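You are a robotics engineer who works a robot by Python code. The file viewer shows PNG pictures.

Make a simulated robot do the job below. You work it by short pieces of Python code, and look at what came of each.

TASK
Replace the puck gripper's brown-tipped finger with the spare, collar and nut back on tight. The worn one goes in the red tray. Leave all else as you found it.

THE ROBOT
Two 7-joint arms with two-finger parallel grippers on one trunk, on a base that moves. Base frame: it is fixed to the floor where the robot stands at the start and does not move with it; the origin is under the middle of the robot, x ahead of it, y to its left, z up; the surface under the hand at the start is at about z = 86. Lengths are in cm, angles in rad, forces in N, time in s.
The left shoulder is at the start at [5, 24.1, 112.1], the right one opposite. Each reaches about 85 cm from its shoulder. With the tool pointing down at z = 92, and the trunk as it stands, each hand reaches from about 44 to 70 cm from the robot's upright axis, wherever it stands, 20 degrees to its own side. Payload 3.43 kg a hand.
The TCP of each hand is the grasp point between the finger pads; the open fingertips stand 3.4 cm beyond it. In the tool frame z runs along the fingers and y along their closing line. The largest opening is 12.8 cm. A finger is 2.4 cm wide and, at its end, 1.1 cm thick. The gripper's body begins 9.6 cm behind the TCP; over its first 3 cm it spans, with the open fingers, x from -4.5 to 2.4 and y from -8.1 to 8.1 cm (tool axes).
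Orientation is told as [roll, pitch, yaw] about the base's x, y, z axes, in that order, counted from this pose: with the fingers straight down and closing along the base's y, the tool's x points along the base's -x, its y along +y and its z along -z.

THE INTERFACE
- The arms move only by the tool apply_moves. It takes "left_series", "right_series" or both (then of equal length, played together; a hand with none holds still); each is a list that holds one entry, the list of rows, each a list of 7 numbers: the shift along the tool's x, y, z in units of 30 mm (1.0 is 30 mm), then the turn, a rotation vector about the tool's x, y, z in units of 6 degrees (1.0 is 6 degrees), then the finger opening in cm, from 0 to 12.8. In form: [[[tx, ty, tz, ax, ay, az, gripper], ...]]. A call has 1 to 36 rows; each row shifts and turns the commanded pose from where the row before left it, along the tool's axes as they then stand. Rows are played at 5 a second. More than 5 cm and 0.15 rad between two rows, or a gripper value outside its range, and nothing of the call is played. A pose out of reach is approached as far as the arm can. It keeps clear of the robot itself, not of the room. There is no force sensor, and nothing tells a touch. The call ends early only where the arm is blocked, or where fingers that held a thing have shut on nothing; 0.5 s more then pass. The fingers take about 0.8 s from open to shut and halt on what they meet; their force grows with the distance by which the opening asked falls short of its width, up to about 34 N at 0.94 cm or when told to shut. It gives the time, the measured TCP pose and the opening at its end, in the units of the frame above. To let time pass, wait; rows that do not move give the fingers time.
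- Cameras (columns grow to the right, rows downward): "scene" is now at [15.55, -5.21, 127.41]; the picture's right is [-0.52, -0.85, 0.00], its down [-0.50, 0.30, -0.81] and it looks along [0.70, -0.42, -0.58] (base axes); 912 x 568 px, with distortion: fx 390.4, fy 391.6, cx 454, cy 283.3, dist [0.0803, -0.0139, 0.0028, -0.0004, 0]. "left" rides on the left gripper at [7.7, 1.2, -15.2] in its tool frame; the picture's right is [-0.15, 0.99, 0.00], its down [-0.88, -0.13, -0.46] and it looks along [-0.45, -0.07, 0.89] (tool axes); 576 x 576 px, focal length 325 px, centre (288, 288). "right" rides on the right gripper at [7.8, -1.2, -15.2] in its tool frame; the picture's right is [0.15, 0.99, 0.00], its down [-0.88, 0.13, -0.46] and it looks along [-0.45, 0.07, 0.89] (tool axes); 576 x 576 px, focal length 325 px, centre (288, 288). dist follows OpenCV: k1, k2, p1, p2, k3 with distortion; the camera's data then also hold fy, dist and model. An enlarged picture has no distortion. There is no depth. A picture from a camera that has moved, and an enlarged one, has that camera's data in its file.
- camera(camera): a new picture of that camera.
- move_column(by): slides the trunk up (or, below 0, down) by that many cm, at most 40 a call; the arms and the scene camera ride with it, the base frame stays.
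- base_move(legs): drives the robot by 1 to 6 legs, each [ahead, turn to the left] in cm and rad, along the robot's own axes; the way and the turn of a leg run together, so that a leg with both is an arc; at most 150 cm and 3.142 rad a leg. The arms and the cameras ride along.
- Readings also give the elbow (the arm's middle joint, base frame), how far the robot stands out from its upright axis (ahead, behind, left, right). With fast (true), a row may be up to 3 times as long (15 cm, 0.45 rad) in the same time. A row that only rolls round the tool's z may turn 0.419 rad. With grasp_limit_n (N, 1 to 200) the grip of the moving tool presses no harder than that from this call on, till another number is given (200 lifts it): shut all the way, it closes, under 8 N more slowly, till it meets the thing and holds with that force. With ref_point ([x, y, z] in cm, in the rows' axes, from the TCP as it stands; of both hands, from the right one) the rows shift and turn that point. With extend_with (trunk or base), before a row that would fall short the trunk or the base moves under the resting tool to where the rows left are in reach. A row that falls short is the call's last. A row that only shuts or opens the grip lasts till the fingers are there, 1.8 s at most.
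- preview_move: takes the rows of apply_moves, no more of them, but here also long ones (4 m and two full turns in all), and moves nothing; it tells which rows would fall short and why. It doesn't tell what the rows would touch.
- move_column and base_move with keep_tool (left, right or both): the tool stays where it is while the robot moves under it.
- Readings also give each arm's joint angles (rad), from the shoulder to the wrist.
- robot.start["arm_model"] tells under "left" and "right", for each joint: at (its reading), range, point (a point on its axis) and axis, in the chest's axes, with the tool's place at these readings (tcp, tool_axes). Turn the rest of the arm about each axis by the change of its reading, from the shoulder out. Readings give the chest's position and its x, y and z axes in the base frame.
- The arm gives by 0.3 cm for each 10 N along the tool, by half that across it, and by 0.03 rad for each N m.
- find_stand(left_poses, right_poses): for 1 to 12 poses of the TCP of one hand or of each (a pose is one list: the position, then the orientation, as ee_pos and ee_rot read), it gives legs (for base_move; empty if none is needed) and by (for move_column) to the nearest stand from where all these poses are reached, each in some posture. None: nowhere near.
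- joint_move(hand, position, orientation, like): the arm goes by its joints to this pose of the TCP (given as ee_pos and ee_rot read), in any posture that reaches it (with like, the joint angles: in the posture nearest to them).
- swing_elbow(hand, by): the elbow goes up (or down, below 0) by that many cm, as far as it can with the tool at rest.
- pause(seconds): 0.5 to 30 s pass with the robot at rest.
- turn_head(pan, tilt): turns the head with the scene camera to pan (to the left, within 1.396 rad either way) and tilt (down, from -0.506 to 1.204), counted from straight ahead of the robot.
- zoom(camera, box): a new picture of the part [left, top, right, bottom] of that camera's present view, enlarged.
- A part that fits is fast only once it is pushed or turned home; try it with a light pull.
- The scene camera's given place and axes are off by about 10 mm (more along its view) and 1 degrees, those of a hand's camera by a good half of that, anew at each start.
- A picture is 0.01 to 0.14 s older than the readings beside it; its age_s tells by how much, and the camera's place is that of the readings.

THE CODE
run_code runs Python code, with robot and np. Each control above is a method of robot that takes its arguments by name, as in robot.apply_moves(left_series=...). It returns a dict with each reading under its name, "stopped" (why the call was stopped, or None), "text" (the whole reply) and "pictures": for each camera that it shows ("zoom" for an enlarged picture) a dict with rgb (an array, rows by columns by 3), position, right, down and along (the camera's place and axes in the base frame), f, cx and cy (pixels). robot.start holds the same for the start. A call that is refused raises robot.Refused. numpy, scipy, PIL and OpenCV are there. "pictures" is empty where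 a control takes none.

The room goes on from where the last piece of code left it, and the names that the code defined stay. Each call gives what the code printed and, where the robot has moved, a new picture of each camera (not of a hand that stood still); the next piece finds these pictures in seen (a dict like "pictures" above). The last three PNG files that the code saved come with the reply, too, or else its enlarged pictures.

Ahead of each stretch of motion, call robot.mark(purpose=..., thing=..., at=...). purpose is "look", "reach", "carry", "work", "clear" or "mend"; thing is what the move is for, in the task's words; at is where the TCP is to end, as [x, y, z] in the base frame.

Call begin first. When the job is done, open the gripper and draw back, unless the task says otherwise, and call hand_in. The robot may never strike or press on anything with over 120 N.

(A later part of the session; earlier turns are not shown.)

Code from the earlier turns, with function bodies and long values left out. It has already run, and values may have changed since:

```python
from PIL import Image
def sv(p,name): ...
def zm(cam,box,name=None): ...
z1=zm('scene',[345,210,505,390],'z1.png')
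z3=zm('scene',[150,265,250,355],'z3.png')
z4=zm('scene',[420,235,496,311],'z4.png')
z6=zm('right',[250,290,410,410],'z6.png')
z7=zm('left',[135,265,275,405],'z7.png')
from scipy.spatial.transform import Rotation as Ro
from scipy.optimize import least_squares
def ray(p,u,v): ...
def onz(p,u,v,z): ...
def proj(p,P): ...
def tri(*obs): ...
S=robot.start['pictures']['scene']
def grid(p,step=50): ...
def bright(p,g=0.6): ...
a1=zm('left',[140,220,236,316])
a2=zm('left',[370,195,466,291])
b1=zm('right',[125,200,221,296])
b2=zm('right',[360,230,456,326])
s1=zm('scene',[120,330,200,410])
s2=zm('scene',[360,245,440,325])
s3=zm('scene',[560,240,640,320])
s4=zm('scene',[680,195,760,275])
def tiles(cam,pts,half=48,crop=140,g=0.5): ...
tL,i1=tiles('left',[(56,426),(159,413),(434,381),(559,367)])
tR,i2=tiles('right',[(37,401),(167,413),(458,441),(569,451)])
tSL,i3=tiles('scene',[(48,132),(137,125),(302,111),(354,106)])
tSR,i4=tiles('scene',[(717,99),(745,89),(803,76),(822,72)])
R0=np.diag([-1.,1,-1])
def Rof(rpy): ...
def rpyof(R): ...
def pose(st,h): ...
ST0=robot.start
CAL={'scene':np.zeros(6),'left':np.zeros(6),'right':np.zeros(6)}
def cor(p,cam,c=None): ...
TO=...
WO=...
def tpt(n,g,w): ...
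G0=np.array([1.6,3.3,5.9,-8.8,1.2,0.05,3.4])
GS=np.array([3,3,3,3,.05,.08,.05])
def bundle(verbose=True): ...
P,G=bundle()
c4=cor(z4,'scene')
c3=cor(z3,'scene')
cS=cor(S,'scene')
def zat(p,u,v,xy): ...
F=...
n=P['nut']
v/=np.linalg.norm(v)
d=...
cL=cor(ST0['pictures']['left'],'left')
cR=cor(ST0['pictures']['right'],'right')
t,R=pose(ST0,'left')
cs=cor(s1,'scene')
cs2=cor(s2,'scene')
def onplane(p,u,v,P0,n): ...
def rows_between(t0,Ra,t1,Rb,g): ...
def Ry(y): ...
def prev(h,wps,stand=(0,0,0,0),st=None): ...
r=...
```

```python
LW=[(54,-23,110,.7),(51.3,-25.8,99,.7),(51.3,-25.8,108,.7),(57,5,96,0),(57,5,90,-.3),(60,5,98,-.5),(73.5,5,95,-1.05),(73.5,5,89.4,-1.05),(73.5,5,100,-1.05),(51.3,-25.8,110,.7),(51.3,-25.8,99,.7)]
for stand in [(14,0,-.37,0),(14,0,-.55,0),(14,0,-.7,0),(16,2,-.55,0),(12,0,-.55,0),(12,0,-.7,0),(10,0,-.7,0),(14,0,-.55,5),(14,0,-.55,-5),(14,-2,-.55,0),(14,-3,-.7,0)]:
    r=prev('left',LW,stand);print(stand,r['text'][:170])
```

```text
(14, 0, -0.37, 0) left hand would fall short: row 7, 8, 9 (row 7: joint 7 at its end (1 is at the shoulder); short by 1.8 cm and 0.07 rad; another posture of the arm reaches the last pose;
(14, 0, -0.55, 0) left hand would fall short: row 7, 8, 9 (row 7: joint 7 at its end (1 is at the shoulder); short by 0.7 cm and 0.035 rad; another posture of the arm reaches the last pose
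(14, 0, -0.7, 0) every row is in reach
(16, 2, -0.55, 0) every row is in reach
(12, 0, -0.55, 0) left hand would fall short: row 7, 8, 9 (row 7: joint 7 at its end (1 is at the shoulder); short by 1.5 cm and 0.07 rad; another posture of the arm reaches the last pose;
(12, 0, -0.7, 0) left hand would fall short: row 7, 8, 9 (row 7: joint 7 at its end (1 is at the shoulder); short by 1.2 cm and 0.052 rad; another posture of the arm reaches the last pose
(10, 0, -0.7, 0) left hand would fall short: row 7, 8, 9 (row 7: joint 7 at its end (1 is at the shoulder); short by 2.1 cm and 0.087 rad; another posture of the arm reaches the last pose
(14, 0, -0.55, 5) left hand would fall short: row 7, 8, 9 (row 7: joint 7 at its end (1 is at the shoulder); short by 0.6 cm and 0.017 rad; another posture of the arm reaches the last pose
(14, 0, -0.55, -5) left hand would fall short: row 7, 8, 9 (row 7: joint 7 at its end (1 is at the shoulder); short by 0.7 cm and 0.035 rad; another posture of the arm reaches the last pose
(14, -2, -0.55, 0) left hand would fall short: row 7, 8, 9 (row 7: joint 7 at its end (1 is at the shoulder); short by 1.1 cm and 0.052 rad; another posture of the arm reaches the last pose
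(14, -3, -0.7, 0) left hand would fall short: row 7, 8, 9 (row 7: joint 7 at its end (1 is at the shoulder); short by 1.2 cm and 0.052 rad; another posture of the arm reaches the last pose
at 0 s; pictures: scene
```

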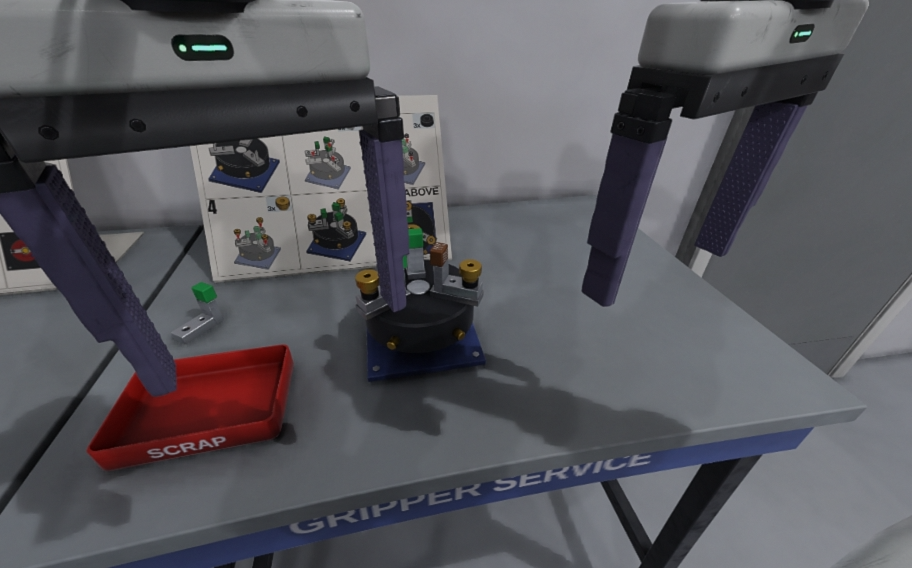

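```python
for uv in [(527,25),(545,52),(575,70),(345,30),(335,55)]:
    o,d=ray(cR,*uv);print(uv,[ (o+d*(z-o[2])/d[2]).round(1) for z in (86,76,60,12)])
for uv in [(215,24),(195,0)]:
    o,d=ray(cL,*uv);print(uv,[ (o+d*(z-o[2])/d[2]).round(1) for z in (86,76,60,12)])
for stand in [(15,0,-.7,0),(15,0,-.62,0),(15,0,-.62,4),(16,0,-.6,0),(14,0,-.78,0)]:
    r=prev('left',LW,stand);print(stand,r['text'][:130])
    for y0 in (.7,.55,.4):
        r=prev('right',[(49.6,-27.2,110,y0-2*np.pi),(49.6,-27.2,101.8,y0-2*np.pi)],stand);print('  start',y0,r['text'][:130])
    for y0 in (.3,.45,.6):
        r=prev('right',[(49.6,-27.2,110,.7-2*np.pi),(49.6,-27.2,101.8,.7-2*np.pi),(49.6,-27.2,101.8,y0)],stand);print('  end',y0,r['text'][:130])
    r=prev('right',[(49.6,-27.2,108,0),(45,-42,100,-.3),(45,-42,89.5,-.3)],stand);print('  table',r['text'][:130])
sv(zm('right',[310,0,576,180]),'c1.png')
```

```text
(527, 25) [array([ 10.7, -11.4,  86. ]), array([ 7.9, -5.9, 76. ]), array([ 3.4,  2.9, 60. ]), array([-10. ,  29.2,  12. ])]
(545, 52) [array([12.6, -8.5, 86. ]), array([10.2, -2.4, 76. ]), array([ 6.4,  7.5, 60. ]), array([-4.9, 37.2, 12. ])]
(575, 70) [array([13.6, -4.7, 86. ]), array([11.5,  2.5, 76. ]), array([ 8.1, 13.9, 60. ]), array([-2. , 48.2, 12. ])]
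(345, 30) [array([ 13.6, -29.2,  86. ]), array([ 11.5, -28.1,  76. ]), array([  8.1, -26.3,  60. ]), array([ -1.9, -21. ,  12. ])]
(335, 55) [array([ 15.8, -29.8,  86. ]), array([ 14.2, -28.8,  76. ]), array([ 11.7, -27.2,  60. ]), array([  4.1, -22.6,  12. ])]
(215, 24) [array([ 19.6, -10.1,  86. ]), array([ 17.2, -11.6,  76. ]), array([ 13.4, -13.9,  60. ]), array([  1.9, -20.8,  12. ])]
(195, 0) [array([ 17.5, -11.6,  86. ]), array([ 14.5, -13.4,  76. ]), array([  9.9, -16.2,  60. ]), array([ -4.1, -24.9,  12. ])]
(15, 0, -0.7, 0) every row is in reach
  start 0.7 right hand would fall short: row 3, 4, 5 (row 3: joint 2 at its end (1 is at the shoulder); short by 5.7 cm and 0.75 rad; no clear
  start 0.55 right hand would fall short: row 3, 4, 5 (row 3: joint 2 at its end (1 is at the shoulder); short by 5.7 cm and 0.768 rad; no clea
  start 0.4 right hand would fall short: row 3, 4, 5 (row 3: joint 2 at its end (1 is at the shoulder); short by 5.6 cm and 0.75 rad; no clear
  end 0.3 right hand would fall short: row 3, 4, 5, 6, 7, 8, 9 (row 3: joint 2 at its end (1 is at the shoulder); short by 5.7 cm and 0.75 r
  end 0.45 right hand would fall short: row 3, 4, 5, 6, 7, 8, 9, 10 (row 3: joint 2 at its end (1 is at the shoulder); short by 5.7 cm and 0.
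  end 0.6 right hand would fall short: row 3, 4, 5, 6, 7, 8, 9, 10 (row 3: joint 2 at its end (1 is at the shoulder); short by 5.7 cm and 0.
  table right hand would fall short: row 1, 2, 3 (row 1: joint 2 at its end (1 is at the shoulder); short by 14.7 cm and 0.279 rad; anothe
(15, 0, -0.62, 0) every row is in reach
  start 0.7 right hand would fall short: row 3, 4, 5 (row 3: joint 2 at its end (1 is at the shoulder); short by 3.2 cm and 0.471 rad; no clea
  start 0.55 right hand would fall short: row 3, 4, 5 (row 3: joint 2 at its end (1 is at the shoulder); short by 3.2 cm and 0.454 rad; no clea
  start 0.4 right hand would fall short: row 3, 4, 5 (row 3: joint 2 at its end (1 is at the shoulder); short by 3.1 cm and 0.471 rad; no clea
  end 0.3 right hand would fall short: row 3, 4, 5, 6, 7, 8, 9 (row 3: joint 2 at its end (1 is at the shoulder); short by 3.2 cm and 0.471 
  end 0.45 right hand would fall short: row 3, 4, 5, 6, 7, 8, 9, 10 (row 3: joint 2 at its end (1 is at the shoulder); short by 3.2 cm and 0.
  end 0.6 right hand would fall short: row 3, 4, 5, 6, 7, 8, 9, 10 (row 3: joint 2 at its end (1 is at the shoulder); short by 3.2 cm and 0.
  table right hand would fall short: row 1, 2, 3 (row 1: joint 2 at its end (1 is at the shoulder); short by 11.6 cm and 0.209 rad; anothe
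(15, 0, -0.62, 4) every row is in reach
  start 0.7 right hand would fall short: row 3, 4, 5 (row 3: the arm would meet the other arm; short by 5.0 cm and 0.716 rad; no clear posture
  start 0.55 right hand would fall short: row 3, 4, 5 (row 3: the arm would meet the other arm; short by 5.0 cm and 0.75 rad; no clear posture 
  start 0.4 right hand would fall short: row 3, 4, 5 (row 3: the arm would meet the other arm; short by 5.0 cm and 0.75 rad; no clear posture 
  end 0.3 right hand would fall short: row 3, 4, 5, 6, 7, 8, 9 (row 3: the arm would meet the other arm; short by 5.0 cm and 0.716 rad; no c
  end 0.45 right hand would fall short: row 3, 4, 5, 6, 7, 8, 9, 10 (row 3: the arm would meet the other arm; short by 5.0 cm and 0.716 rad; 
  end 0.6 right hand would fall short: row 3, 4, 5, 6, 7, 8, 9, 10 (row 3: the arm would meet the other arm; short by 5.0 cm and 0.716 rad; 
  table right hand would fall short: row 1, 2, 3 (row 1: the arm would meet the other arm; short by 14.2 cm and 0.262 rad; another posture
(16, 0, -0.6, 0) every row is in reach
  start 0.7 right hand would fall short: row 3, 4, 5 (row 3: joint 2 at its end (1 is at the shoulder); short by 1.8 cm and 0.262 rad; no clea
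  start 0.55 right hand would fall short: row 3, 4, 5 (row 3: joint 2 at its end (1 is at the shoulder); short by 1.8 cm and 0.279 rad; no clea
  start 0.4 right hand would fall short: row 3, 4, 5 (row 3: joint 2 at its end (1 is at the shoulder); short by 1.9 cm and 0.279 rad; no clea
  end 0.3 right hand would fall short: row 3, 4, 5, 6, 7, 8, 9 (row 3: joint 2 at its end (1 is at the shoulder); short by 1.8 cm and 0.262 
  end 0.45 right hand would fall short: row 3, 4, 5, 6, 7, 8, 9, 10 (row 3: joint 2 at its end (1 is at the shoulder); short by 1.8 cm and 0.
  end 0.6 right hand would fall short: row 3, 4, 5, 6, 7, 8, 9, 10 (row 3: joint 2 at its end (1 is at the shoulder); short by 1.8 cm and 0.
  table right hand would fall short: row 1, 2, 3 (row 1: the arm would meet the other arm; short by 10.4 cm and 0.192 rad; another posture
(14, 0, -0.78, 0) left hand would fall short: row 7 (row 7: joint 7 at its end (1 is at the shoulder); short by 0.3 cm and 0.017 rad; another postur
  start 0.7 right hand would fall short: row 3, 4, 5 (row 3: joint 2 at its end (1 is at the shoulder); short by 8.8 cm and 1.047 rad; no clea
  start 0.55 right hand would fall short: row 3, 4, 5 (row 3: joint 2 at its end (1 is at the shoulder); short by 8.8 cm and 1.047 rad; no clea
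  start 0.4 right hand would fall short: row 3, 4, 5 (row 3: joint 2 at its end (1 is at the shoulder); short by 8.8 cm and 1.082 rad; no clea
  end 0.3 right hand would fall short: row 3, 4, 5, 6, 7, 8, 9 (row 3: joint 2 at its end (1 is at the shoulder); short by 8.8 cm and 1.047 
  end 0.45 right hand would fall short: row 3, 4, 5, 6, 7, 8, 9, 10 (row 3: joint 2 at its end (1 is at the shoulder); short by 8.8 cm and 1.
  end 0.6 right hand would fall short: row 3, 4, 5, 6, 7, 8, 9, 10 (row 3: joint 2 at its end (1 is at the shoulder); short by 8.8 cm and 1.
  table right hand would fall short: row 1, 2, 3 (row 1: joint 2 at its end (1 is at the shoulder); short by 18.8 cm and 0.367 rad; anothe
at 0 s; pictures: scene, c1.png
```

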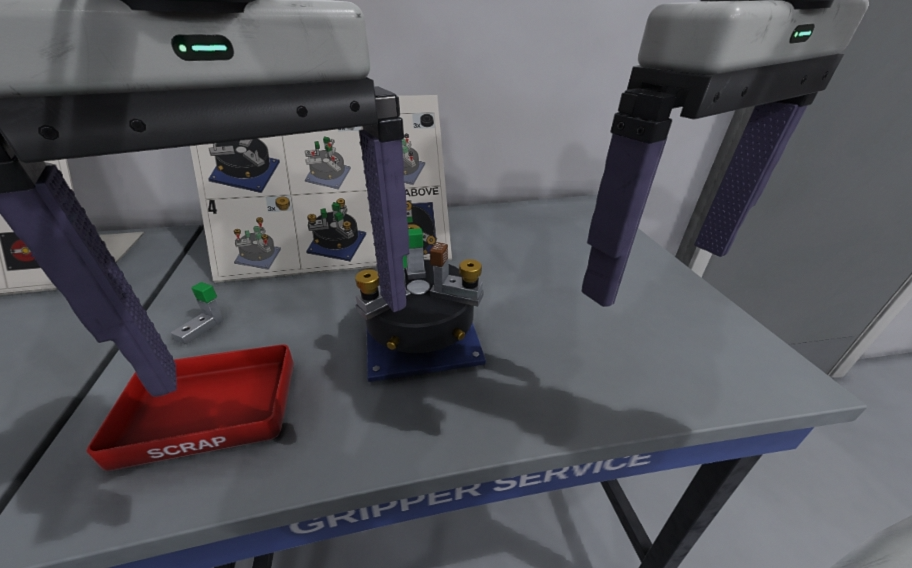

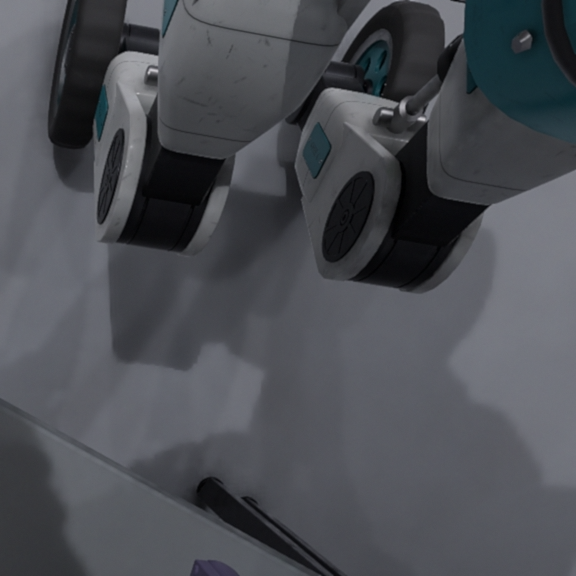

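```python
def mk(h,wps,stand,st):
    t,R=pose(st,h);rows=[];y0=rpyof(R)[2]
    Z=Ro.from_euler('z',-stand[2]).as_matrix()
    for x,y,z,yaw in wps:
        t1=Z@(np.array([x,y,z])-[stand[0],stand[1],stand[3]]);y1=yaw-stand[2]
        n=int(abs(y1-y0)/1.5)+1;ta=t.copy()
        for i in range(1,n+1):
            tt=ta+(t1-ta)*i/n;RR=Ry(y0+(y1-y0)*i/n);rows.append([float(a) for a in rows_between(t,R,tt,RR,5)]);t,R=tt,RR
        y0=y1
    return rows
def prev2(L,Rr,stand=(0,0,0,0),st=None):
    a=mk('left',L,stand,st or ST0);b=mk('right',Rr,stand,st or ST0);n=max(len(a),len(b))
    a+=[[0,0,0,0,0,0,5]]*(n-len(a));b+=[[0,0,0,0,0,0,5]]*(n-len(b))
    return robot.preview_move(left_series=[a],right_series=[b])['text']
PK=[(56,-3,110,0)]
for stand in [(15,0,-.7,0),(15,0,-.62,0),(15,0,-.62,5),(16,0,-.6,0),(16,0,-.55,5)]:
    print(stand,prev('left',LW,stand)['text'][:100])
    for y0 in (.7,.55,.4):
        print('  start',y0,prev2(PK,[(49.6,-27.2,108,y0-2*np.pi),(49.6,-27.2,101.8,y0-2*np.pi)],stand)[:130])
    for y0 in (.3,.45,.6):
        print('  end',y0,prev2(PK,[(49.6,-27.2,108,.7-2*np.pi),(49.6,-27.2,101.8,.7-2*np.pi),(49.6,-27.2,101.8,y0)],stand)[:130])
    print('  table',prev2(PK,[(40,-35,110,-.5),(49.6,-27.2,108,0),(47,-42,100,-.3),(47,-42,89.5,-.3)],stand)[:130])
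```

```text
(15, 0, -0.7, 0) every row is in reach
  start 0.7 right hand would fall short: row 3, 4, 5 (row 3: joint 2 at its end (1 is at the shoulder); short by 5.4 cm and 0.681 rad; no clea
  start 0.55 right hand would fall short: row 3, 4, 5 (row 3: joint 2 at its end (1 is at the shoulder); short by 5.4 cm and 0.716 rad; no clea
  start 0.4 right hand would fall short: row 3, 4, 5 (row 3: joint 2 at its end (1 is at the shoulder); short by 5.4 cm and 0.716 rad; no clea
  end 0.3 right hand would fall short: row 3, 4, 5, 6, 7, 8, 9 (row 3: joint 2 at its end (1 is at the shoulder); short by 5.4 cm and 0.681 
  end 0.45 right hand would fall short: row 3, 4, 5, 6, 7, 8, 9, 10 (row 3: joint 2 at its end (1 is at the shoulder); short by 5.4 cm and 0.
  end 0.6 right hand would fall short: row 3, 4, 5, 6, 7, 8, 9, 10 (row 3: joint 2 at its end (1 is at the shoulder); short by 5.4 cm and 0.
  table right hand would fall short: row 1, 2, 3, 4 (row 1: joint 2 at its end (1 is at the shoulder); short by 2.3 cm and 0.017 rad; anot
(15, 0, -0.62, 0) every row is in reach
  start 0.7 right hand would fall short: row 3, 4, 5 (row 3: joint 2 at its end (1 is at the shoulder); short by 2.9 cm and 0.401 rad; no clea
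  start 0.55 right hand would fall short: row 3, 4, 5 (row 3: joint 2 at its end (1 is at the shoulder); short by 2.9 cm and 0.419 rad; no clea
  start 0.4 right hand would fall short: row 3, 4, 5 (row 3: joint 2 at its end (1 is at the shoulder); short by 2.9 cm and 0.436 rad; no clea
  end 0.3 right hand would fall short: row 3, 4, 5, 6, 7, 8, 9 (row 3: joint 2 at its end (1 is at the shoulder); short by 2.9 cm and 0.401 
  end 0.45 right hand would fall short: row 3, 4, 5, 6, 7, 8, 9, 10 (row 3: joint 2 at its end (1 is at the shoulder); short by 2.9 cm and 0.
  end 0.6 right hand would fall short: row 3, 4, 5, 6, 7, 8, 9, 10 (row 3: joint 2 at its end (1 is at the shoulder); short by 2.9 cm and 0.
  table right hand would fall short: row 2, 3, 4 (row 2: joint 2 at its end (1 is at the shoulder); short by 11.5 cm and 0.454 rad; anothe
(15, 0, -0.62, 5) every row is in reach
  start 0.7 right hand would fall short: row 3, 4, 5 (row 3: joint 1, 2 at its end (1 is at the shoulder); short by 2.3 cm and 0.314 rad; no c
  start 0.55 right hand would fall short: row 3, 4, 5 (row 3: joint 1, 2 at its end (1 is at the shoulder); short by 2.3 cm and 0.314 rad; no c
  start 0.4 right hand would fall short: row 3, 4, 5 (row 3: joint 1, 2 at its end (1 is at the shoulder); short by 2.3 cm and 0.332 rad; no c
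  end 0.3 right hand would fall short: row 3, 4, 5, 6, 7, 8, 9 (row 3: joint 1, 2 at its end (1 is at the shoulder); short by 2.3 cm and 0.3
  end 0.45 right hand would fall short: row 3, 4, 5, 6, 7, 8, 9, 10 (row 3: joint 1, 2 at its end (1 is at the shoulder); short by 2.3 cm and
  end 0.6 right hand would fall short: row 3, 4, 5, 6, 7, 8, 9, 10 (row 3: joint 1, 2 at its end (1 is at the shoulder); short by 2.3 cm and
  table right hand would fall short: row 2, 3, 4 (row 2: joint 1, 2 at its end (1 is at the shoulder); short by 10.3 cm and 0.401 rad; ano
(16, 0, -0.6, 0) every row is in reach
  start 0.7 right hand would fall short: row 3, 4, 5 (row 3: joint 2 at its end (1 is at the shoulder); short by 1.5 cm and 0.209 rad; no clea
  start 0.55 right hand would fall short: row 3, 4, 5 (row 3: joint 2 at its end (1 is at the shoulder); short by 1.6 cm and 0.227 rad; no clea
  start 0.4 right hand would fall short: row 3, 4, 5 (row 3: joint 2 at its end (1 is at the shoulder); short by 1.6 cm and 0.227 rad; no clea
  end 0.3 right hand would fall short: row 3, 4, 5, 6, 7, 8, 9 (row 3: joint 2 at its end (1 is at the shoulder); short by 1.5 cm and 0.209 
  end 0.45 right hand would fall short: row 3, 4, 5, 6, 7, 8, 9, 10 (row 3: joint 2 at its end (1 is at the shoulder); short by 1.5 cm and 0.
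  end 0.6 right hand would fall short: row 3, 4, 5, 6, 7, 8, 9, 10 (row 3: joint 2 at its end (1 is at the shoulder); short by 1.5 cm and 0.
  table right hand would fall short: row 2, 3, 4 (row 2: joint 2 at its end (1 is at the shoulder); short by 9.7 cm and 0.384 rad; another
(16, 0, -0.55, 5) every row is in reach
  start 0.7 right hand would fall short: row 4, 5 (row 4: joint 1, 2 at its end (1 is at the shoulder); short by 6.8 cm and 1.1 rad; no clear 
  start 0.55 right hand would fall short: row 4, 5 (row 4: joint 1, 2 at its end (1 is at the shoulder); short by 6.8 cm and 1.117 rad; no clea
  start 0.4 right hand would fall short: row 4, 5 (row 4: joint 1, 2 at its end (1 is at the shoulder); short by 6.8 cm and 1.134 rad; no clea
  end 0.3 right hand would fall short: row 4, 5, 6, 7, 8, 9 (row 4: joint 1, 2 at its end (1 is at the shoulder); short by 6.8 cm and 1.1 ra
  end 0.45 right hand would fall short: row 4, 5, 6, 7, 8, 9, 10 (row 4: joint 1, 2 at its end (1 is at the shoulder); short by 6.8 cm and 1.
  end 0.6 right hand would fall short: row 4, 5, 6, 7, 8, 9, 10 (row 4: joint 1, 2 at its end (1 is at the shoulder); short by 6.8 cm and 1.
  table right hand would fall short: row 2, 3 (row 2: joint 1, 2 at its end (1 is at the shoulder); short by 6.6 cm and 0.244 rad; another
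at 0 s; pictures: scene
```

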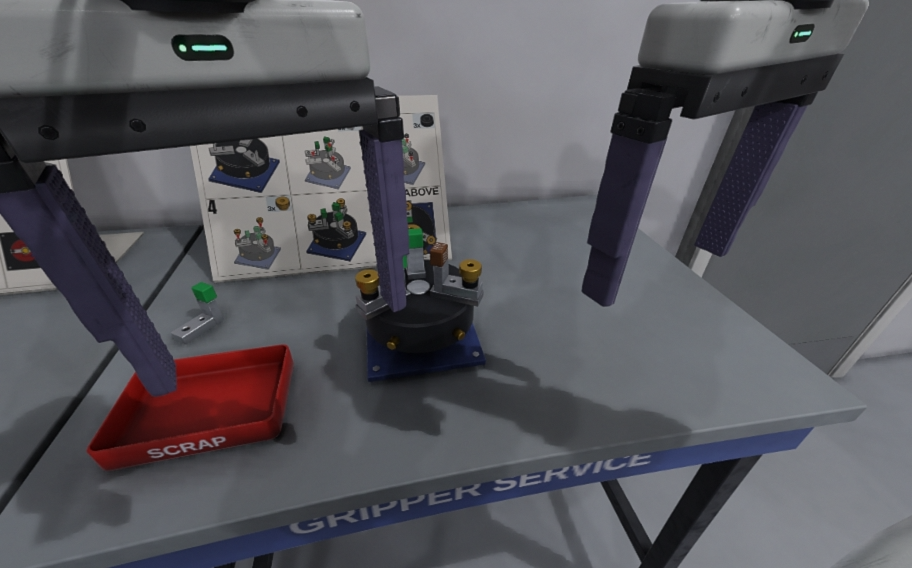

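```python
AM=ST0['arm_model']
def fk(h,q,all=False):
    m=AM[h];R=np.eye(3);t=np.zeros(3);pts=[]
    for i in range(7):
        p=np.array(m['point'][i]);pts.append(R@p+t)
        a=np.array(m['axis'][i]);Ri=Ro.from_rotvec(a/np.linalg.norm(a)*(q[i]-m['at'][i])).as_matrix()
        t=t+R@(p-Ri@p);R=R@Ri
    out=(R@np.array(m['tcp'])+t,R@np.array(m['tool_axes']).T)
    return out+(pts,) if all else out
def ik(h,pos,yaw,stand,ez,q0):
    Z=Ro.from_euler('z',-stand[2]).as_matrix();t1=Z@(np.array(pos)-[stand[0],stand[1],112.07+stand[3]]);R1=Ry(yaw-stand[2])
    def f(q):
        t,R,p=fk(h,q,True);return np.r_[t-t1,30*Ro.from_matrix(R.T@R1).as_rotvec(),.1*(p[3][2]-ez)]
    s=least_squares(f,q0);return s.x,round(s.cost,3)
for stand in [(15,0,-.62,0),(15,0,-.62,5),(16,0,-.55,5)]:
    print(stand)
    for ez in (2,8,14): print(' ',ez,ik('right',(49.6,-27.2,101.8),.7,stand,ez,[2,.3,-1.3,1.4,-1.2,1.9,2.8]))
    ms=(stand[0],-stand[1],-stand[2],stand[3]);mir=lambda W:[(x,-y,z,-a) for x,y,z,a in W]
    Zr=Ro.from_euler('z',ms[2]).as_matrix();pk=Zr@np.array([30,-34,112])+[ms[0],ms[1],ms[3]];pk=[(*pk,ms[2])]
    for y0 in (.7,.55):
        print('  start',y0,prev2(mir([(49.6,-27.2,108,y0-2*np.pi),(49.6,-27.2,101.8,y0-2*np.pi)]),pk,ms)[:130])
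    for y0 in (.15,.3,.45):
        print('  end',y0,prev2(mir([(49.6,-27.2,108,.7-2*np.pi),(49.6,-27.2,101.8,.7-2*np.pi),(49.6,-27.2,101.8,y0)]),pk,ms)[:130])
    print('  table',prev2(mir([(49.6,-27.2,108,0),(47,-42,100,-.3),(47,-42,89.5,-.3)]),pk,ms)[:130])
```

```text
(15, 0, -0.62, 0)
  2 (array([ 1.612,  0.205, -1.195,  1.532, -1.543,  1.956,  3.162]), np.float64(0.0))
  8 (array([ 1.83 ,  0.256, -1.48 ,  1.532, -1.323,  1.733,  3.13 ]), np.float64(0.0))
  14 (array([ 2.06 ,  0.243, -1.778,  1.532, -1.094,  1.518,  3.048]), np.float64(0.0))
  start 0.7 every row is in reach
  start 0.55 every row is in reach
  end 0.15 every row is in reach
  end 0.3 every row is in reach
  end 0.45 every row is in reach
  table every row is in reach
(15, 0, -0.62, 5)
  2 (array([ 1.624,  0.259, -1.374,  1.591, -1.514,  1.779,  3.165]), np.float64(0.0))
  8 (array([ 1.842,  0.271, -1.646,  1.591, -1.31 ,  1.564,  3.13 ]), np.float64(0.0))
  14 (array([ 2.068,  0.223, -1.93 ,  1.591, -1.079,  1.349,  3.045]), np.float64(0.0))
  start 0.7 every row is in reach
  start 0.55 every row is in reach
  end 0.15 every row is in reach
  end 0.3 every row is in reach
  end 0.45 every row is in reach
  table every row is in reach
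(16, 0, -0.55, 5)
  2 (array([ 1.625,  0.38 , -1.374,  1.715, -1.488,  1.778,  3.24 ]), np.float64(0.0))
  8 (array([ 1.852,  0.392, -1.649,  1.715, -1.31 ,  1.564,  3.203]), np.float64(0.0))
  14 (array([ 2.083,  0.344, -1.932,  1.715, -1.109,  1.351,  3.122]), np.float64(0.0))
  start 0.7 every row is in reach
  start 0.55 every row is in reach
  end 0.15 every row is in reach
  end 0.3 every row is in reach
  end 0.45 every row is in reach
  table every row is in reach
at 0 s; pictures: scene
```

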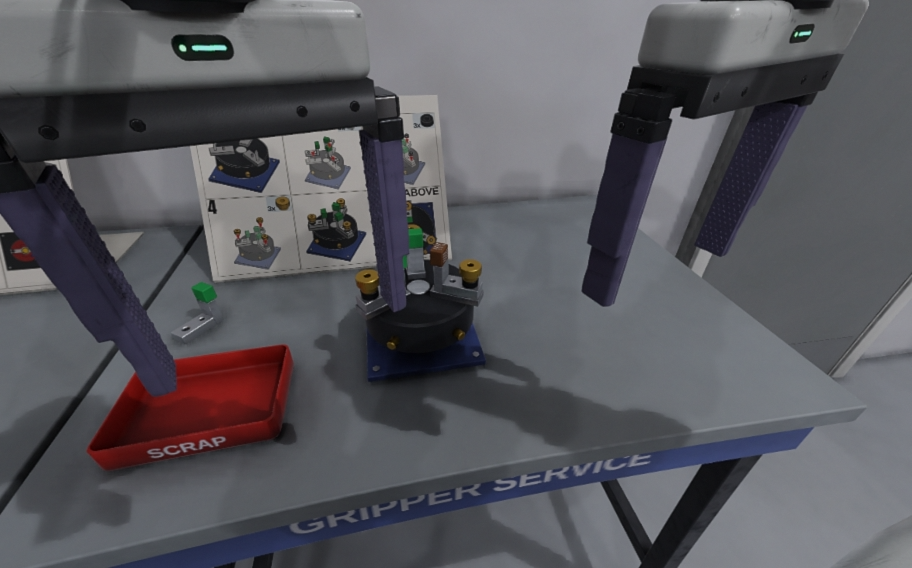

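```python
ST=dict(ST0)
def upd(r,show=True):
    global ST
    ST={**ST,**{k:v for k,v in r.items() if k!='pictures'}}
    if show: print(r['text'])
    return r
robot.mark(purpose='reach',thing='puck gripper',at=[20.0,-43.7,111.8])
r=upd(robot.base_move(legs=[[15.3,0],[0,-0.63]]))
robot.mark(purpose='look',thing='puck gripper',at=[float(a) for a in ST['right_ee_pos']])
r=upd(robot.turn_head(pan=0.15,tilt=0.70))
```

```text
time_s: 3.3
left_ee_pos: [42.84, -25.59, 112.07]
left_ee_rot: [-0.001, 0.0, -0.618]
left_grip_width: 12.82
left_joint angles: [1.976, 0.023, -1.278, 1.401, -1.199, 1.913, -1.635]
left_elbow: [56.05, -0.63, 124.98]
right_ee_pos: [21.21, -43.64, 111.82]
right_ee_rot: [0.0, 0.0, -0.619]
right_grip_width: 12.78
right_joint angles: [-0.021, 2.08, 0.606, 2.053, -0.84, 1.772, -2.416]
right_elbow: [-8.35, -45.34, 128.35]
trunk travel left (down, up): [-29.2, 10.9]
robot x, y, heading: [15.74, -0.21, -0.615]
stands out: [41.5, 28.0, 29.7, 58.0]
chest position: [15.7, 0.01, 112.03]
chest axes: [[0.8146, -0.5801, 0.0001], [0.5801, 0.8146, 0.0002], [-0.0002, -0.0001, 1.0]]
head pan, tilt: [-0.546, 0.618]
time_s: 4.8
left_ee_pos: [42.85, -25.59, 112.07]
left_ee_rot: [-0.001, 0.0, -0.618]
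left_grip_width: 12.82
left_joint angles: [1.976, 0.023, -1.278, 1.401, -1.199, 1.913, -1.635]
left_elbow: [56.05, -0.63, 124.98]
right_ee_pos: [21.2, -43.64, 111.82]
right_ee_rot: [-0.001, 0.0, -0.622]
right_grip_width: 12.78
right_joint angles: [-0.021, 2.08, 0.606, 2.053, -0.841, 1.772, -2.416]
right_elbow: [-8.35, -45.34, 128.35]
trunk travel left (down, up): [-29.2, 10.9]
robot x, y, heading: [15.74, -0.21, -0.615]
stands out: [41.5, 28.0, 29.7, 58.0]
chest position: [15.72, 0.02, 112.03]
chest axes: [[0.8143, -0.5804, 0.0], [0.5804, 0.8143, 0.0], [0.0, 0.0, 1.0]]
head pan, tilt: [0.148, 0.7]
at 5 s; pictures: scene, right, left
```

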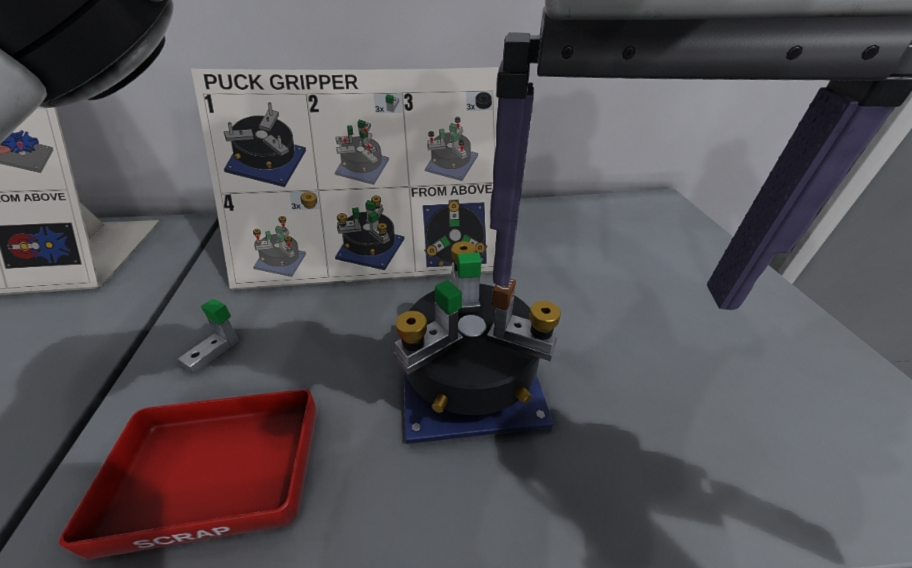

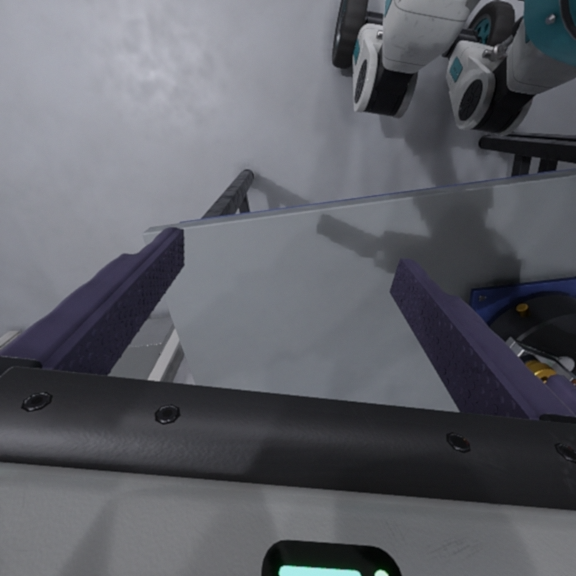

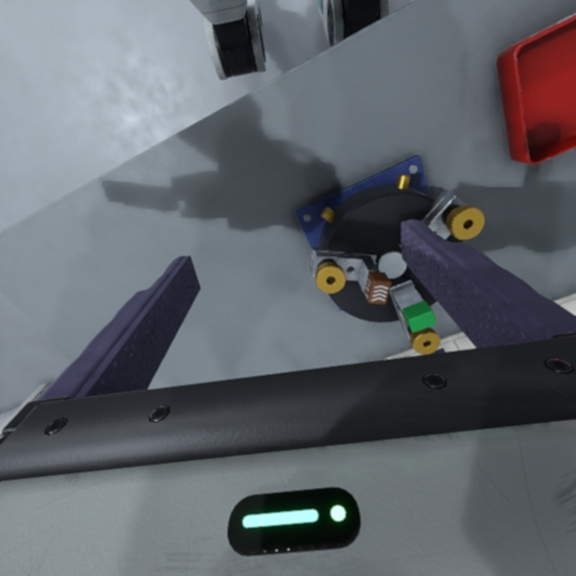

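```python
ST1=dict(ST);V1=dict(seen)
d1=zm('scene',[480,275,570,365],'d1.png');d2=zm('scene',[385,240,565,445],'d2.png')
d3=zm('left',[292,200,404,312]);d4=zm('left',[385,145,497,257]);d5=zm('right',[460,275,576,391]);d6=zm('left',[360,250,472,362])
Image.fromarray(np.vstack([np.hstack([d3['rgb'],d4['rgb']]),np.hstack([d5['rgb'],d6['rgb']])])).save('d3.png')
print(seen['scene']['position'])
```

```text
[ 29.98  -8.46 126.61]
at 5 s; pictures: d1.png, d2.png, d3.png
```

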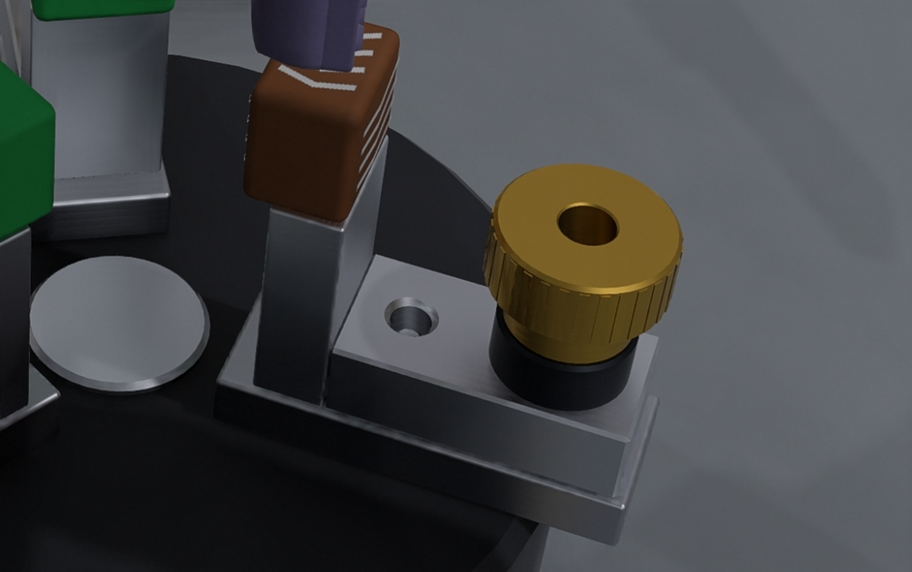

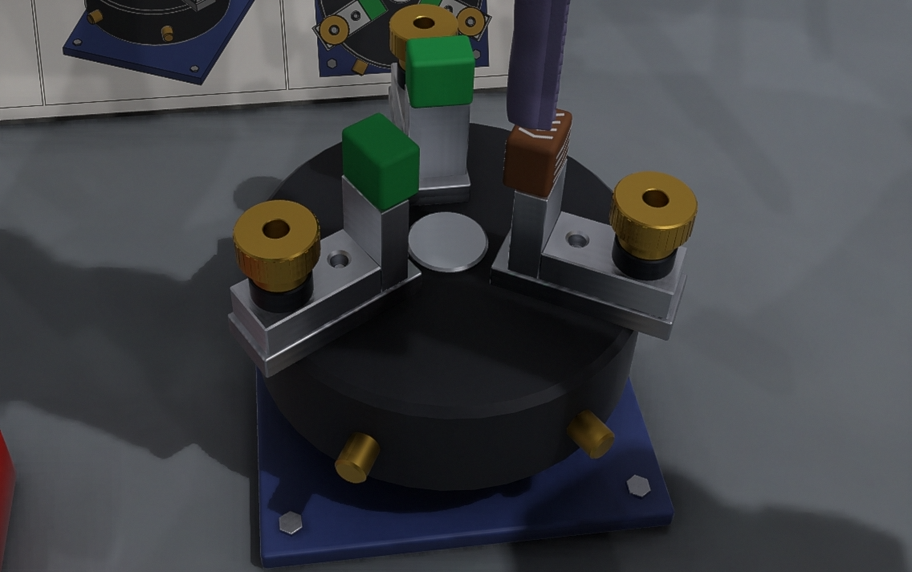

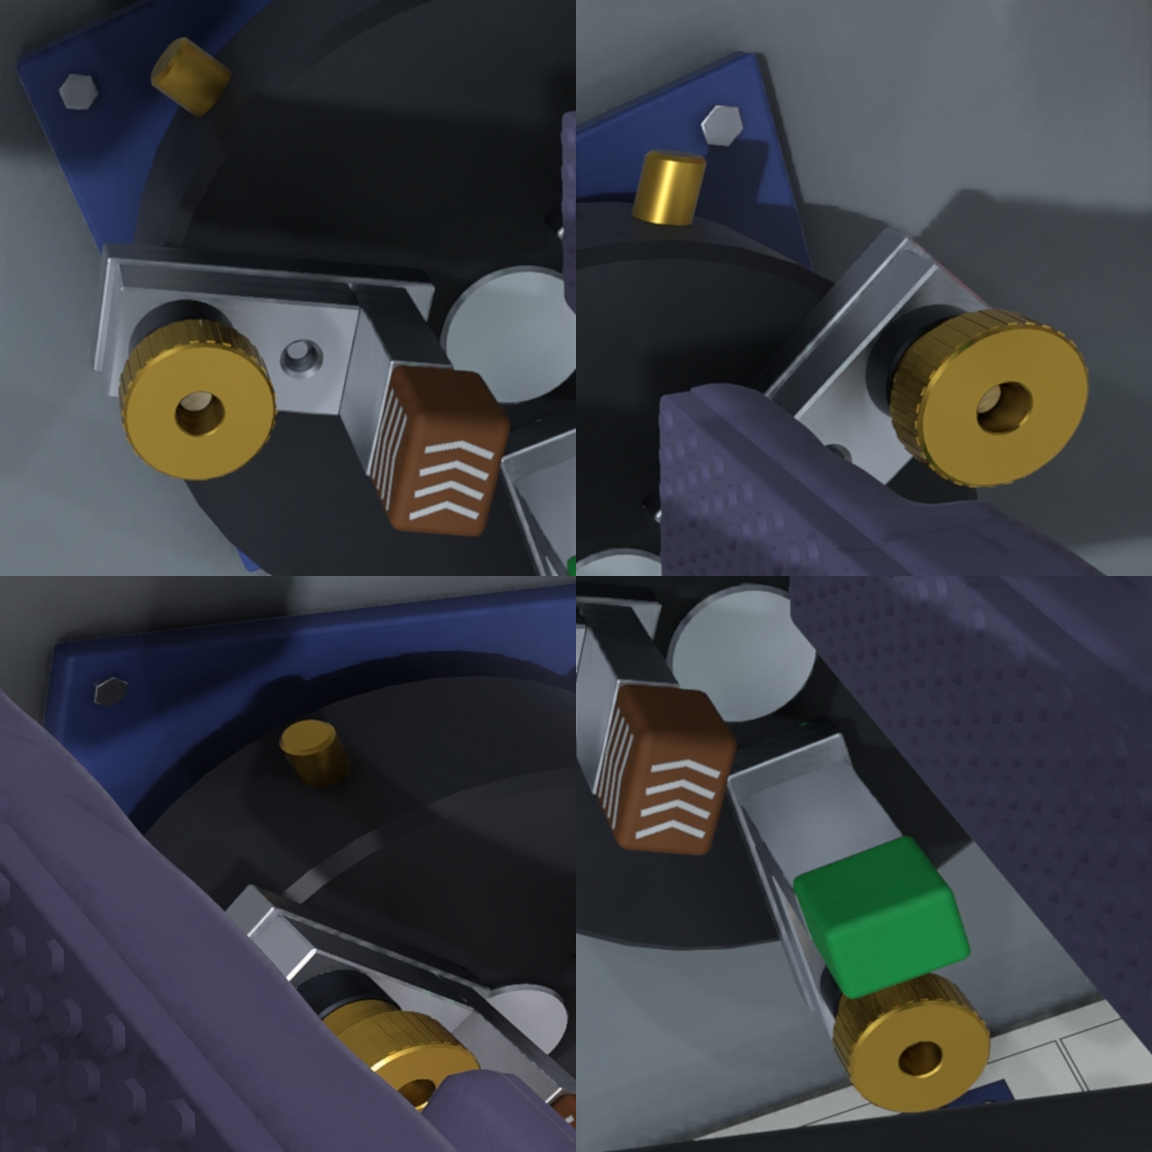

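```python
e1=zm('scene',[168,292,252,376],'e1.png');e2=zm('scene',[190,60,510,290],'e2.png')
tS1,i1=tiles('scene',[(568,52),(629,52),(795,52),(870,52)])
tS2,i2=tiles('scene',[(508,283),(721,308),(708,284),(541,413)])
Image.fromarray(np.vstack([i1,i2])).save('e3.png')
```

```text
at 5 s; pictures: e1.png, e2.png, e3.png
```

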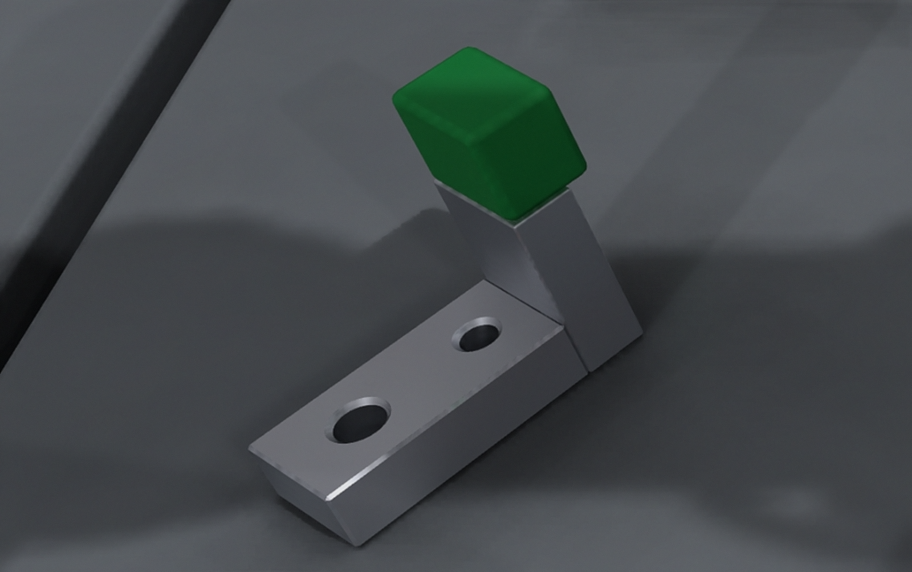

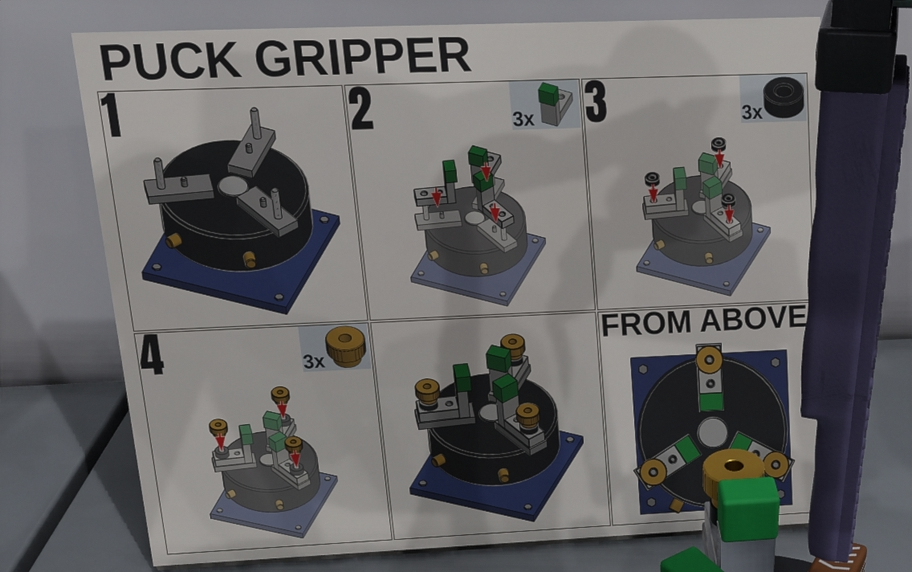

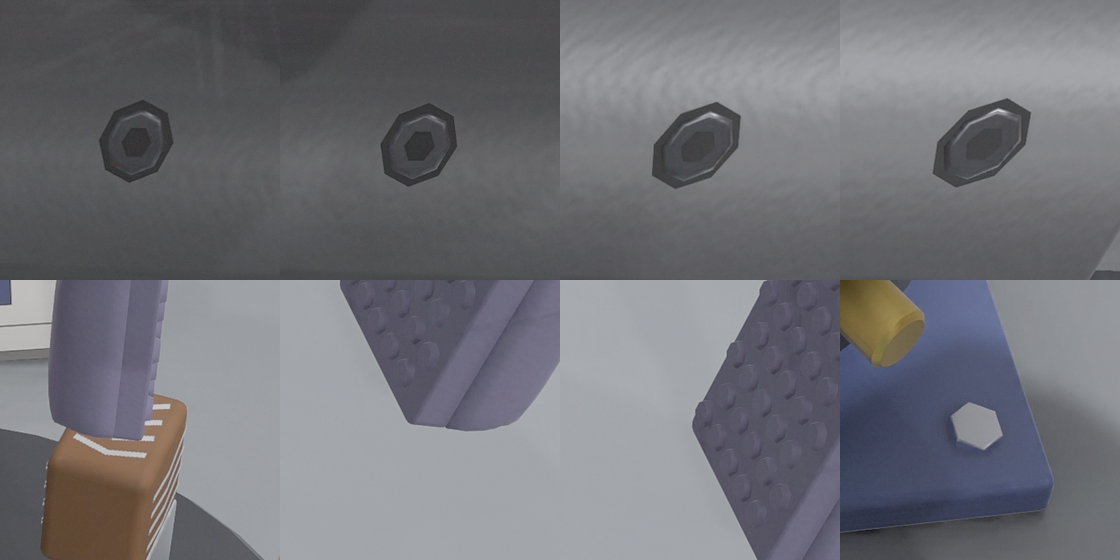

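```python
for p,n,uv in zip(tS1,['s+2','s+1','s-1','s-2'],[(136,142),(138,146),(138,146),(144,144)]): TO.append(('scene',p,ST1,'left',n,*uv))
for p,n,uv in zip(tS2,['p+n','p-n','p-f'],[(142,160),(131,144),(131,146)]): TO.append(('scene',p,ST1,'left',n,*uv))
WO+=[('scene',tS2[3],'bA',137,146),('left',d3,'bA',79,92),('right',d5,'bA',112,116),('scene',d2,'bB',290,523),('left',d4,'bB',146,126),
('right',d5,'pR',308,161),('scene',d2,'pL',352,470),('scene',d2,'pR',602,446),
('scene',d1,'nut',587,224),('left',d3,'nut',200,413),('scene',d2,'nutL',275,228),('left',d4,'nutL',428,407),
('scene',d2,'nutB',423,22),('left',d6,'nutB',344,483),
('scene',d1,'fc',629,441),('left',d3,'fc',122,290),('right',d5,'fc',315,374),('scene',d1,'jc',624,510),('left',d3,'jc',108,260),('right',d5,'jc',273,333),
('scene',d1,'pin',412,317),('left',d3,'pin',301,358),('scene',z4,'pin',414,344),
('scene',d1,'in',334,351),('left',d3,'in',358,307),('scene',z4,'in',342,372),('scene',d1,'if',375,255),('left',d3,'if',339,414),('scene',z4,'if',387,300),
('scene',d1,'ff',658,337),('left',d3,'ff',110,395),('scene',z4,'ff',641,350),
('scene',d1,'disc',118,319),('left',d6,'disc',168,80),('scene',d2,'fcL',265,331)]
for n,a,b in [('S_on',(346,455),(328,499)),('S_of',(279,425),(248,447)),('S_in',(531,333),(564,325)),('S_if',(467,304),(485,279)),('S_pin',(462,340),(477,334)),('S_hole',(367,402),(358,420)),('S_onb',(367,498),(358,547)),('S_b',(595,346),(644,334))]:
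    WO+=[('scene',z3,n,*a),('scene',e1,n,*b)]
P,G=bundle()
c=cor(d3,'left');print('stud top',zat(c,196,396,P['nut']),'pin top',zat(c,297,350,P['pin']), zat(cor(d1,'scene'),409,339,P['pin']))
```

```text
{'scene': array([-0.747,  1.111, -0.602, -0.008, -0.004, -0.01 ]), 'left': array([-0.396,  0.544, -0.033,  0.006, -0.009,  0.013]), 'right': array([-0.328,  0.119,  0.162, -0.002, -0.004,  0.005])} [0.042 0.064 0.048 0.002 0.001 0.001 0.011 0.042 0.063 0.002 0.001 0.001 0.012 0.041 0.063 0.002 0.001 0.001] [  2.39    2.91    5.309 -10.633   1.173   0.123   3.413] 52.26818066895003
S_b [73.874  2.402 85.51 ] [0.859 0.175 0.716]
S_hole [72.404  6.932 86.904] [0.736 0.219 0.613]
S_if [75.237  4.706 86.858] [0.873 0.208 0.686]
S_in [73.559  3.491 86.635] [0.831 0.187 0.68 ]
S_of [72.579  8.716 86.895] [0.713 0.237 0.592]
S_on [70.609  7.418 86.93 ] [0.67  0.215 0.58 ]
S_onb [70.508  7.417 85.667] [0.668 0.215 0.597]
S_pin [73.683  4.882 86.939] [0.813 0.203 0.658]
bA [ 46.372 -26.523  86.973] [0.072 0.047 0.123]
bB [ 51.072 -13.666  86.782] [0.091 0.046 0.158]
disc [ 55.203 -22.43   94.461] [0.131 0.071 0.181]
fc [ 47.611 -27.203  96.778] [0.065 0.041 0.103]
fcL [ 52.671 -13.993  96.46 ] [0.292 0.106 0.348]
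ff [ 49.116 -28.955  96.74 ] [0.11  0.096 0.188]
if [ 52.746 -25.938  96.671] [0.131 0.084 0.194]
in [ 51.195 -24.168  96.686] [0.116 0.072 0.183]
jc [ 47.403 -27.26   95.322] [0.067 0.042 0.107]
nut [ 49.394 -27.196  99.79 ] [0.076 0.049 0.119]
nutB [ 62.159 -24.996  99.587] [0.255 0.097 0.264]
nutL [ 53.861 -15.124  99.647] [0.098 0.041 0.133]
pL [ 49.517 -15.61   91.289] [0.242 0.117 0.375]
pR [ 46.227 -24.002  91.613] [0.084 0.049 0.12 ]
pin [ 51.232 -25.663  96.731] [0.119 0.08  0.187]
res scene p+n [-2.538  0.849]
stud top [ 49.372 -27.238  98.973] pin top [ 51.211 -25.72   96.234] [ 51.24  -25.652  96.283]
at 5 s; pictures: none, as the robot has not moved
```

```python
def wrap(a): return (a+np.pi)%(2*np.pi)-np.pi
def cur(h):
    t,R=pose(ST,h);return np.r_[t,rpyof(R)[2]]
GR={'left':12.8,'right':12.8}
def path(h,wps,v=3.5,w=0.14,rnd=4.0,ease=True,start=None):
    """wps: (x,y,z,yaw,grip); yaw unwrapped relative to cur(h). Returns absolute samples"""
    W=np.array([np.r_[cur(h) if start is None else start,GR[h]]]+[list(a) for a in wps],float)
    pts=[W[0]]
    for i in range(1,len(W)-1):
        la=np.linalg.norm(W[i,:3]-W[i-1,:3]);lb=np.linalg.norm(W[i+1,:3]-W[i,:3])
        a=W[i]+(W[i-1]-W[i])*min(.5,rnd/max(la,1e-6));b=W[i]+(W[i+1]-W[i])*min(.5,rnd/max(lb,1e-6))
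        pts+=[(1-s)**2*a+2*s*(1-s)*W[i]+s*s*b for s in np.linspace(0,1,12)]
    pts=np.array(pts+[W[-1]]);d=np.diff(pts,axis=0)
    c=np.r_[0,np.cumsum(np.maximum(np.linalg.norm(d[:,:3],axis=1)/v,np.abs(d[:,3])/w)+1e-9)]
    n=1
    while True:
        sp=np.minimum(1,np.minimum(np.arange(1,n+1),np.arange(n,0,-1))/2.5) if ease else np.ones(n)
        if sp.sum()>=c[-1]: break
        n+=1
    s=np.cumsum(sp)/sp.sum()*c[-1]
    return np.stack([np.interp(s,c,pts[:,k]) for k in range(5)],1)
def torows(h,A,start=None):
    t,R=pose(ST,h) if start is None else (np.array(start[:3]),Ry(start[3]));rows=[]
    for a in A:
        R1=Ry(a[3]);rows.append([float(x) for x in rows_between(t,R,a[:3],R1,min(12.8,max(0,a[4])))]);t,R=a[:3],R1
    return rows
def go(h,wps,dry=False,kw={},start=None,**k):
    A=path(h,wps,start=start,**k);rows=torows(h,A,start)
    if dry: print(len(rows),robot.preview_move(**{h+'_series':[rows]})['text']);return
    r=upd(robot.apply_moves(**{h+'_series':[rows]},**kw),False);GR[h]=float(A[-1,4]);rep(h,r);return r
def rep(h,r): print(r['stopped'],'t',r['time_s'],h,r[h+'_ee_pos'],r[h+'_ee_rot'],'grip',r[h+'_grip_width'],'q',r[h+'_joint angles'],'chest',r['chest position'])
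def camat(h,pos,yaw):
    p=cor(ST0['pictures'][h],h);t,R=pose(ST0,h);M=Ry(yaw)@R.T;q=dict(p)
    q['position']=np.array(pos)+M@(p['position']-t)
    for k in ('right','down','along'): q[k]=M@p[k]
    return q
for pos,y in [((55,-1,111),-.62),((55,-1,111),-.45),((55,-1,111),-.3),((53,-2,112),-.3),((53,-2,112),-.15)]: print(proj(camat('left',pos,y),P['nut']))
go('left',[(54,-1.5,112,-.4,4.2)],dry=True)
STAND=(15.7,0,-.619,0)
print(ik('right',(49.4,-27.2,108),1.0,STAND,13,[2,.3,-1.3,1.4,-1.2,1.9,2.8]))
```

```text
[ 77.138 359.64 ]
[ 43.689 327.332]
[ 16.125 293.244]
[ 47.112 300.629]
[ 23.839 265.8  ]
10 every row is in reach
(array([ 2.008,  0.253, -1.523,  1.466, -1.16 ,  1.763,  2.785]), np.float64(0.0))
at 5 s; pictures: scene
```

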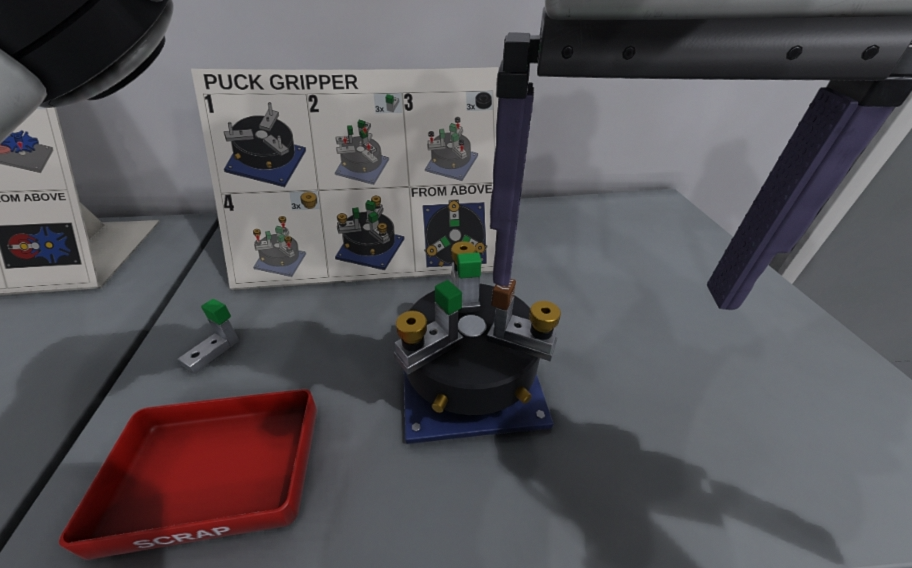

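```python
def go2(L,Rr,dry=False,kw={},kl={},kr={}):
    A=path('left',L,**kl);B=path('right',Rr,**kr);n=max(len(A),len(B))
    A=np.vstack([A]+[A[-1:]]*(n-len(A)));B=np.vstack([B]+[B[-1:]]*(n-len(B)))
    a,b=torows('left',A),torows('right',B)
    if dry: t=robot.preview_move(left_series=[a],right_series=[b])['text'];print(n,t);return t
    r=upd(robot.apply_moves(left_series=[a],right_series=[b],**kw),False);GR['left']=float(A[-1,4]);GR['right']=float(B[-1,4]);rep('left',r);rep('right',r);return r
L=[(54,-1.5,112,-.4,4.2)];Rr=[(28,-40,112,-1.6,4.4)]
if 'every' in go2(L,Rr,dry=True):
    robot.mark(purpose='reach',thing='nut',at=[49.4,-27.2,109])
    go2(L,Rr)
    try:
        r=upd(robot.joint_move(hand='right',position=[49.4,-27.2,110],orientation=[0,0,1.0],like=[2.05,0.25,-1.55,1.45,-1.15,1.75,2.78]))
    except robot.Refused as e: print(e)
```

```text
10 every row is in reach
None t 7.2 left [53.99, -1.47, 112.02] [0.0, -0.001, -0.403] grip 4.21 q [2.225, 0.899, -1.497, 2.019, -0.922, 1.89, -1.681] chest [15.7, 0.01, 112.04]
None t 7.2 right [27.94, -40.13, 112.06] [0.0, 0.006, -1.6] grip 4.42 q [-0.154, 2.372, 0.642, 1.983, -0.693, 1.552, -1.422] chest [15.7, 0.01, 112.04]
it found no way there; nothing moved
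at 7 s; pictures: scene, right, left
```

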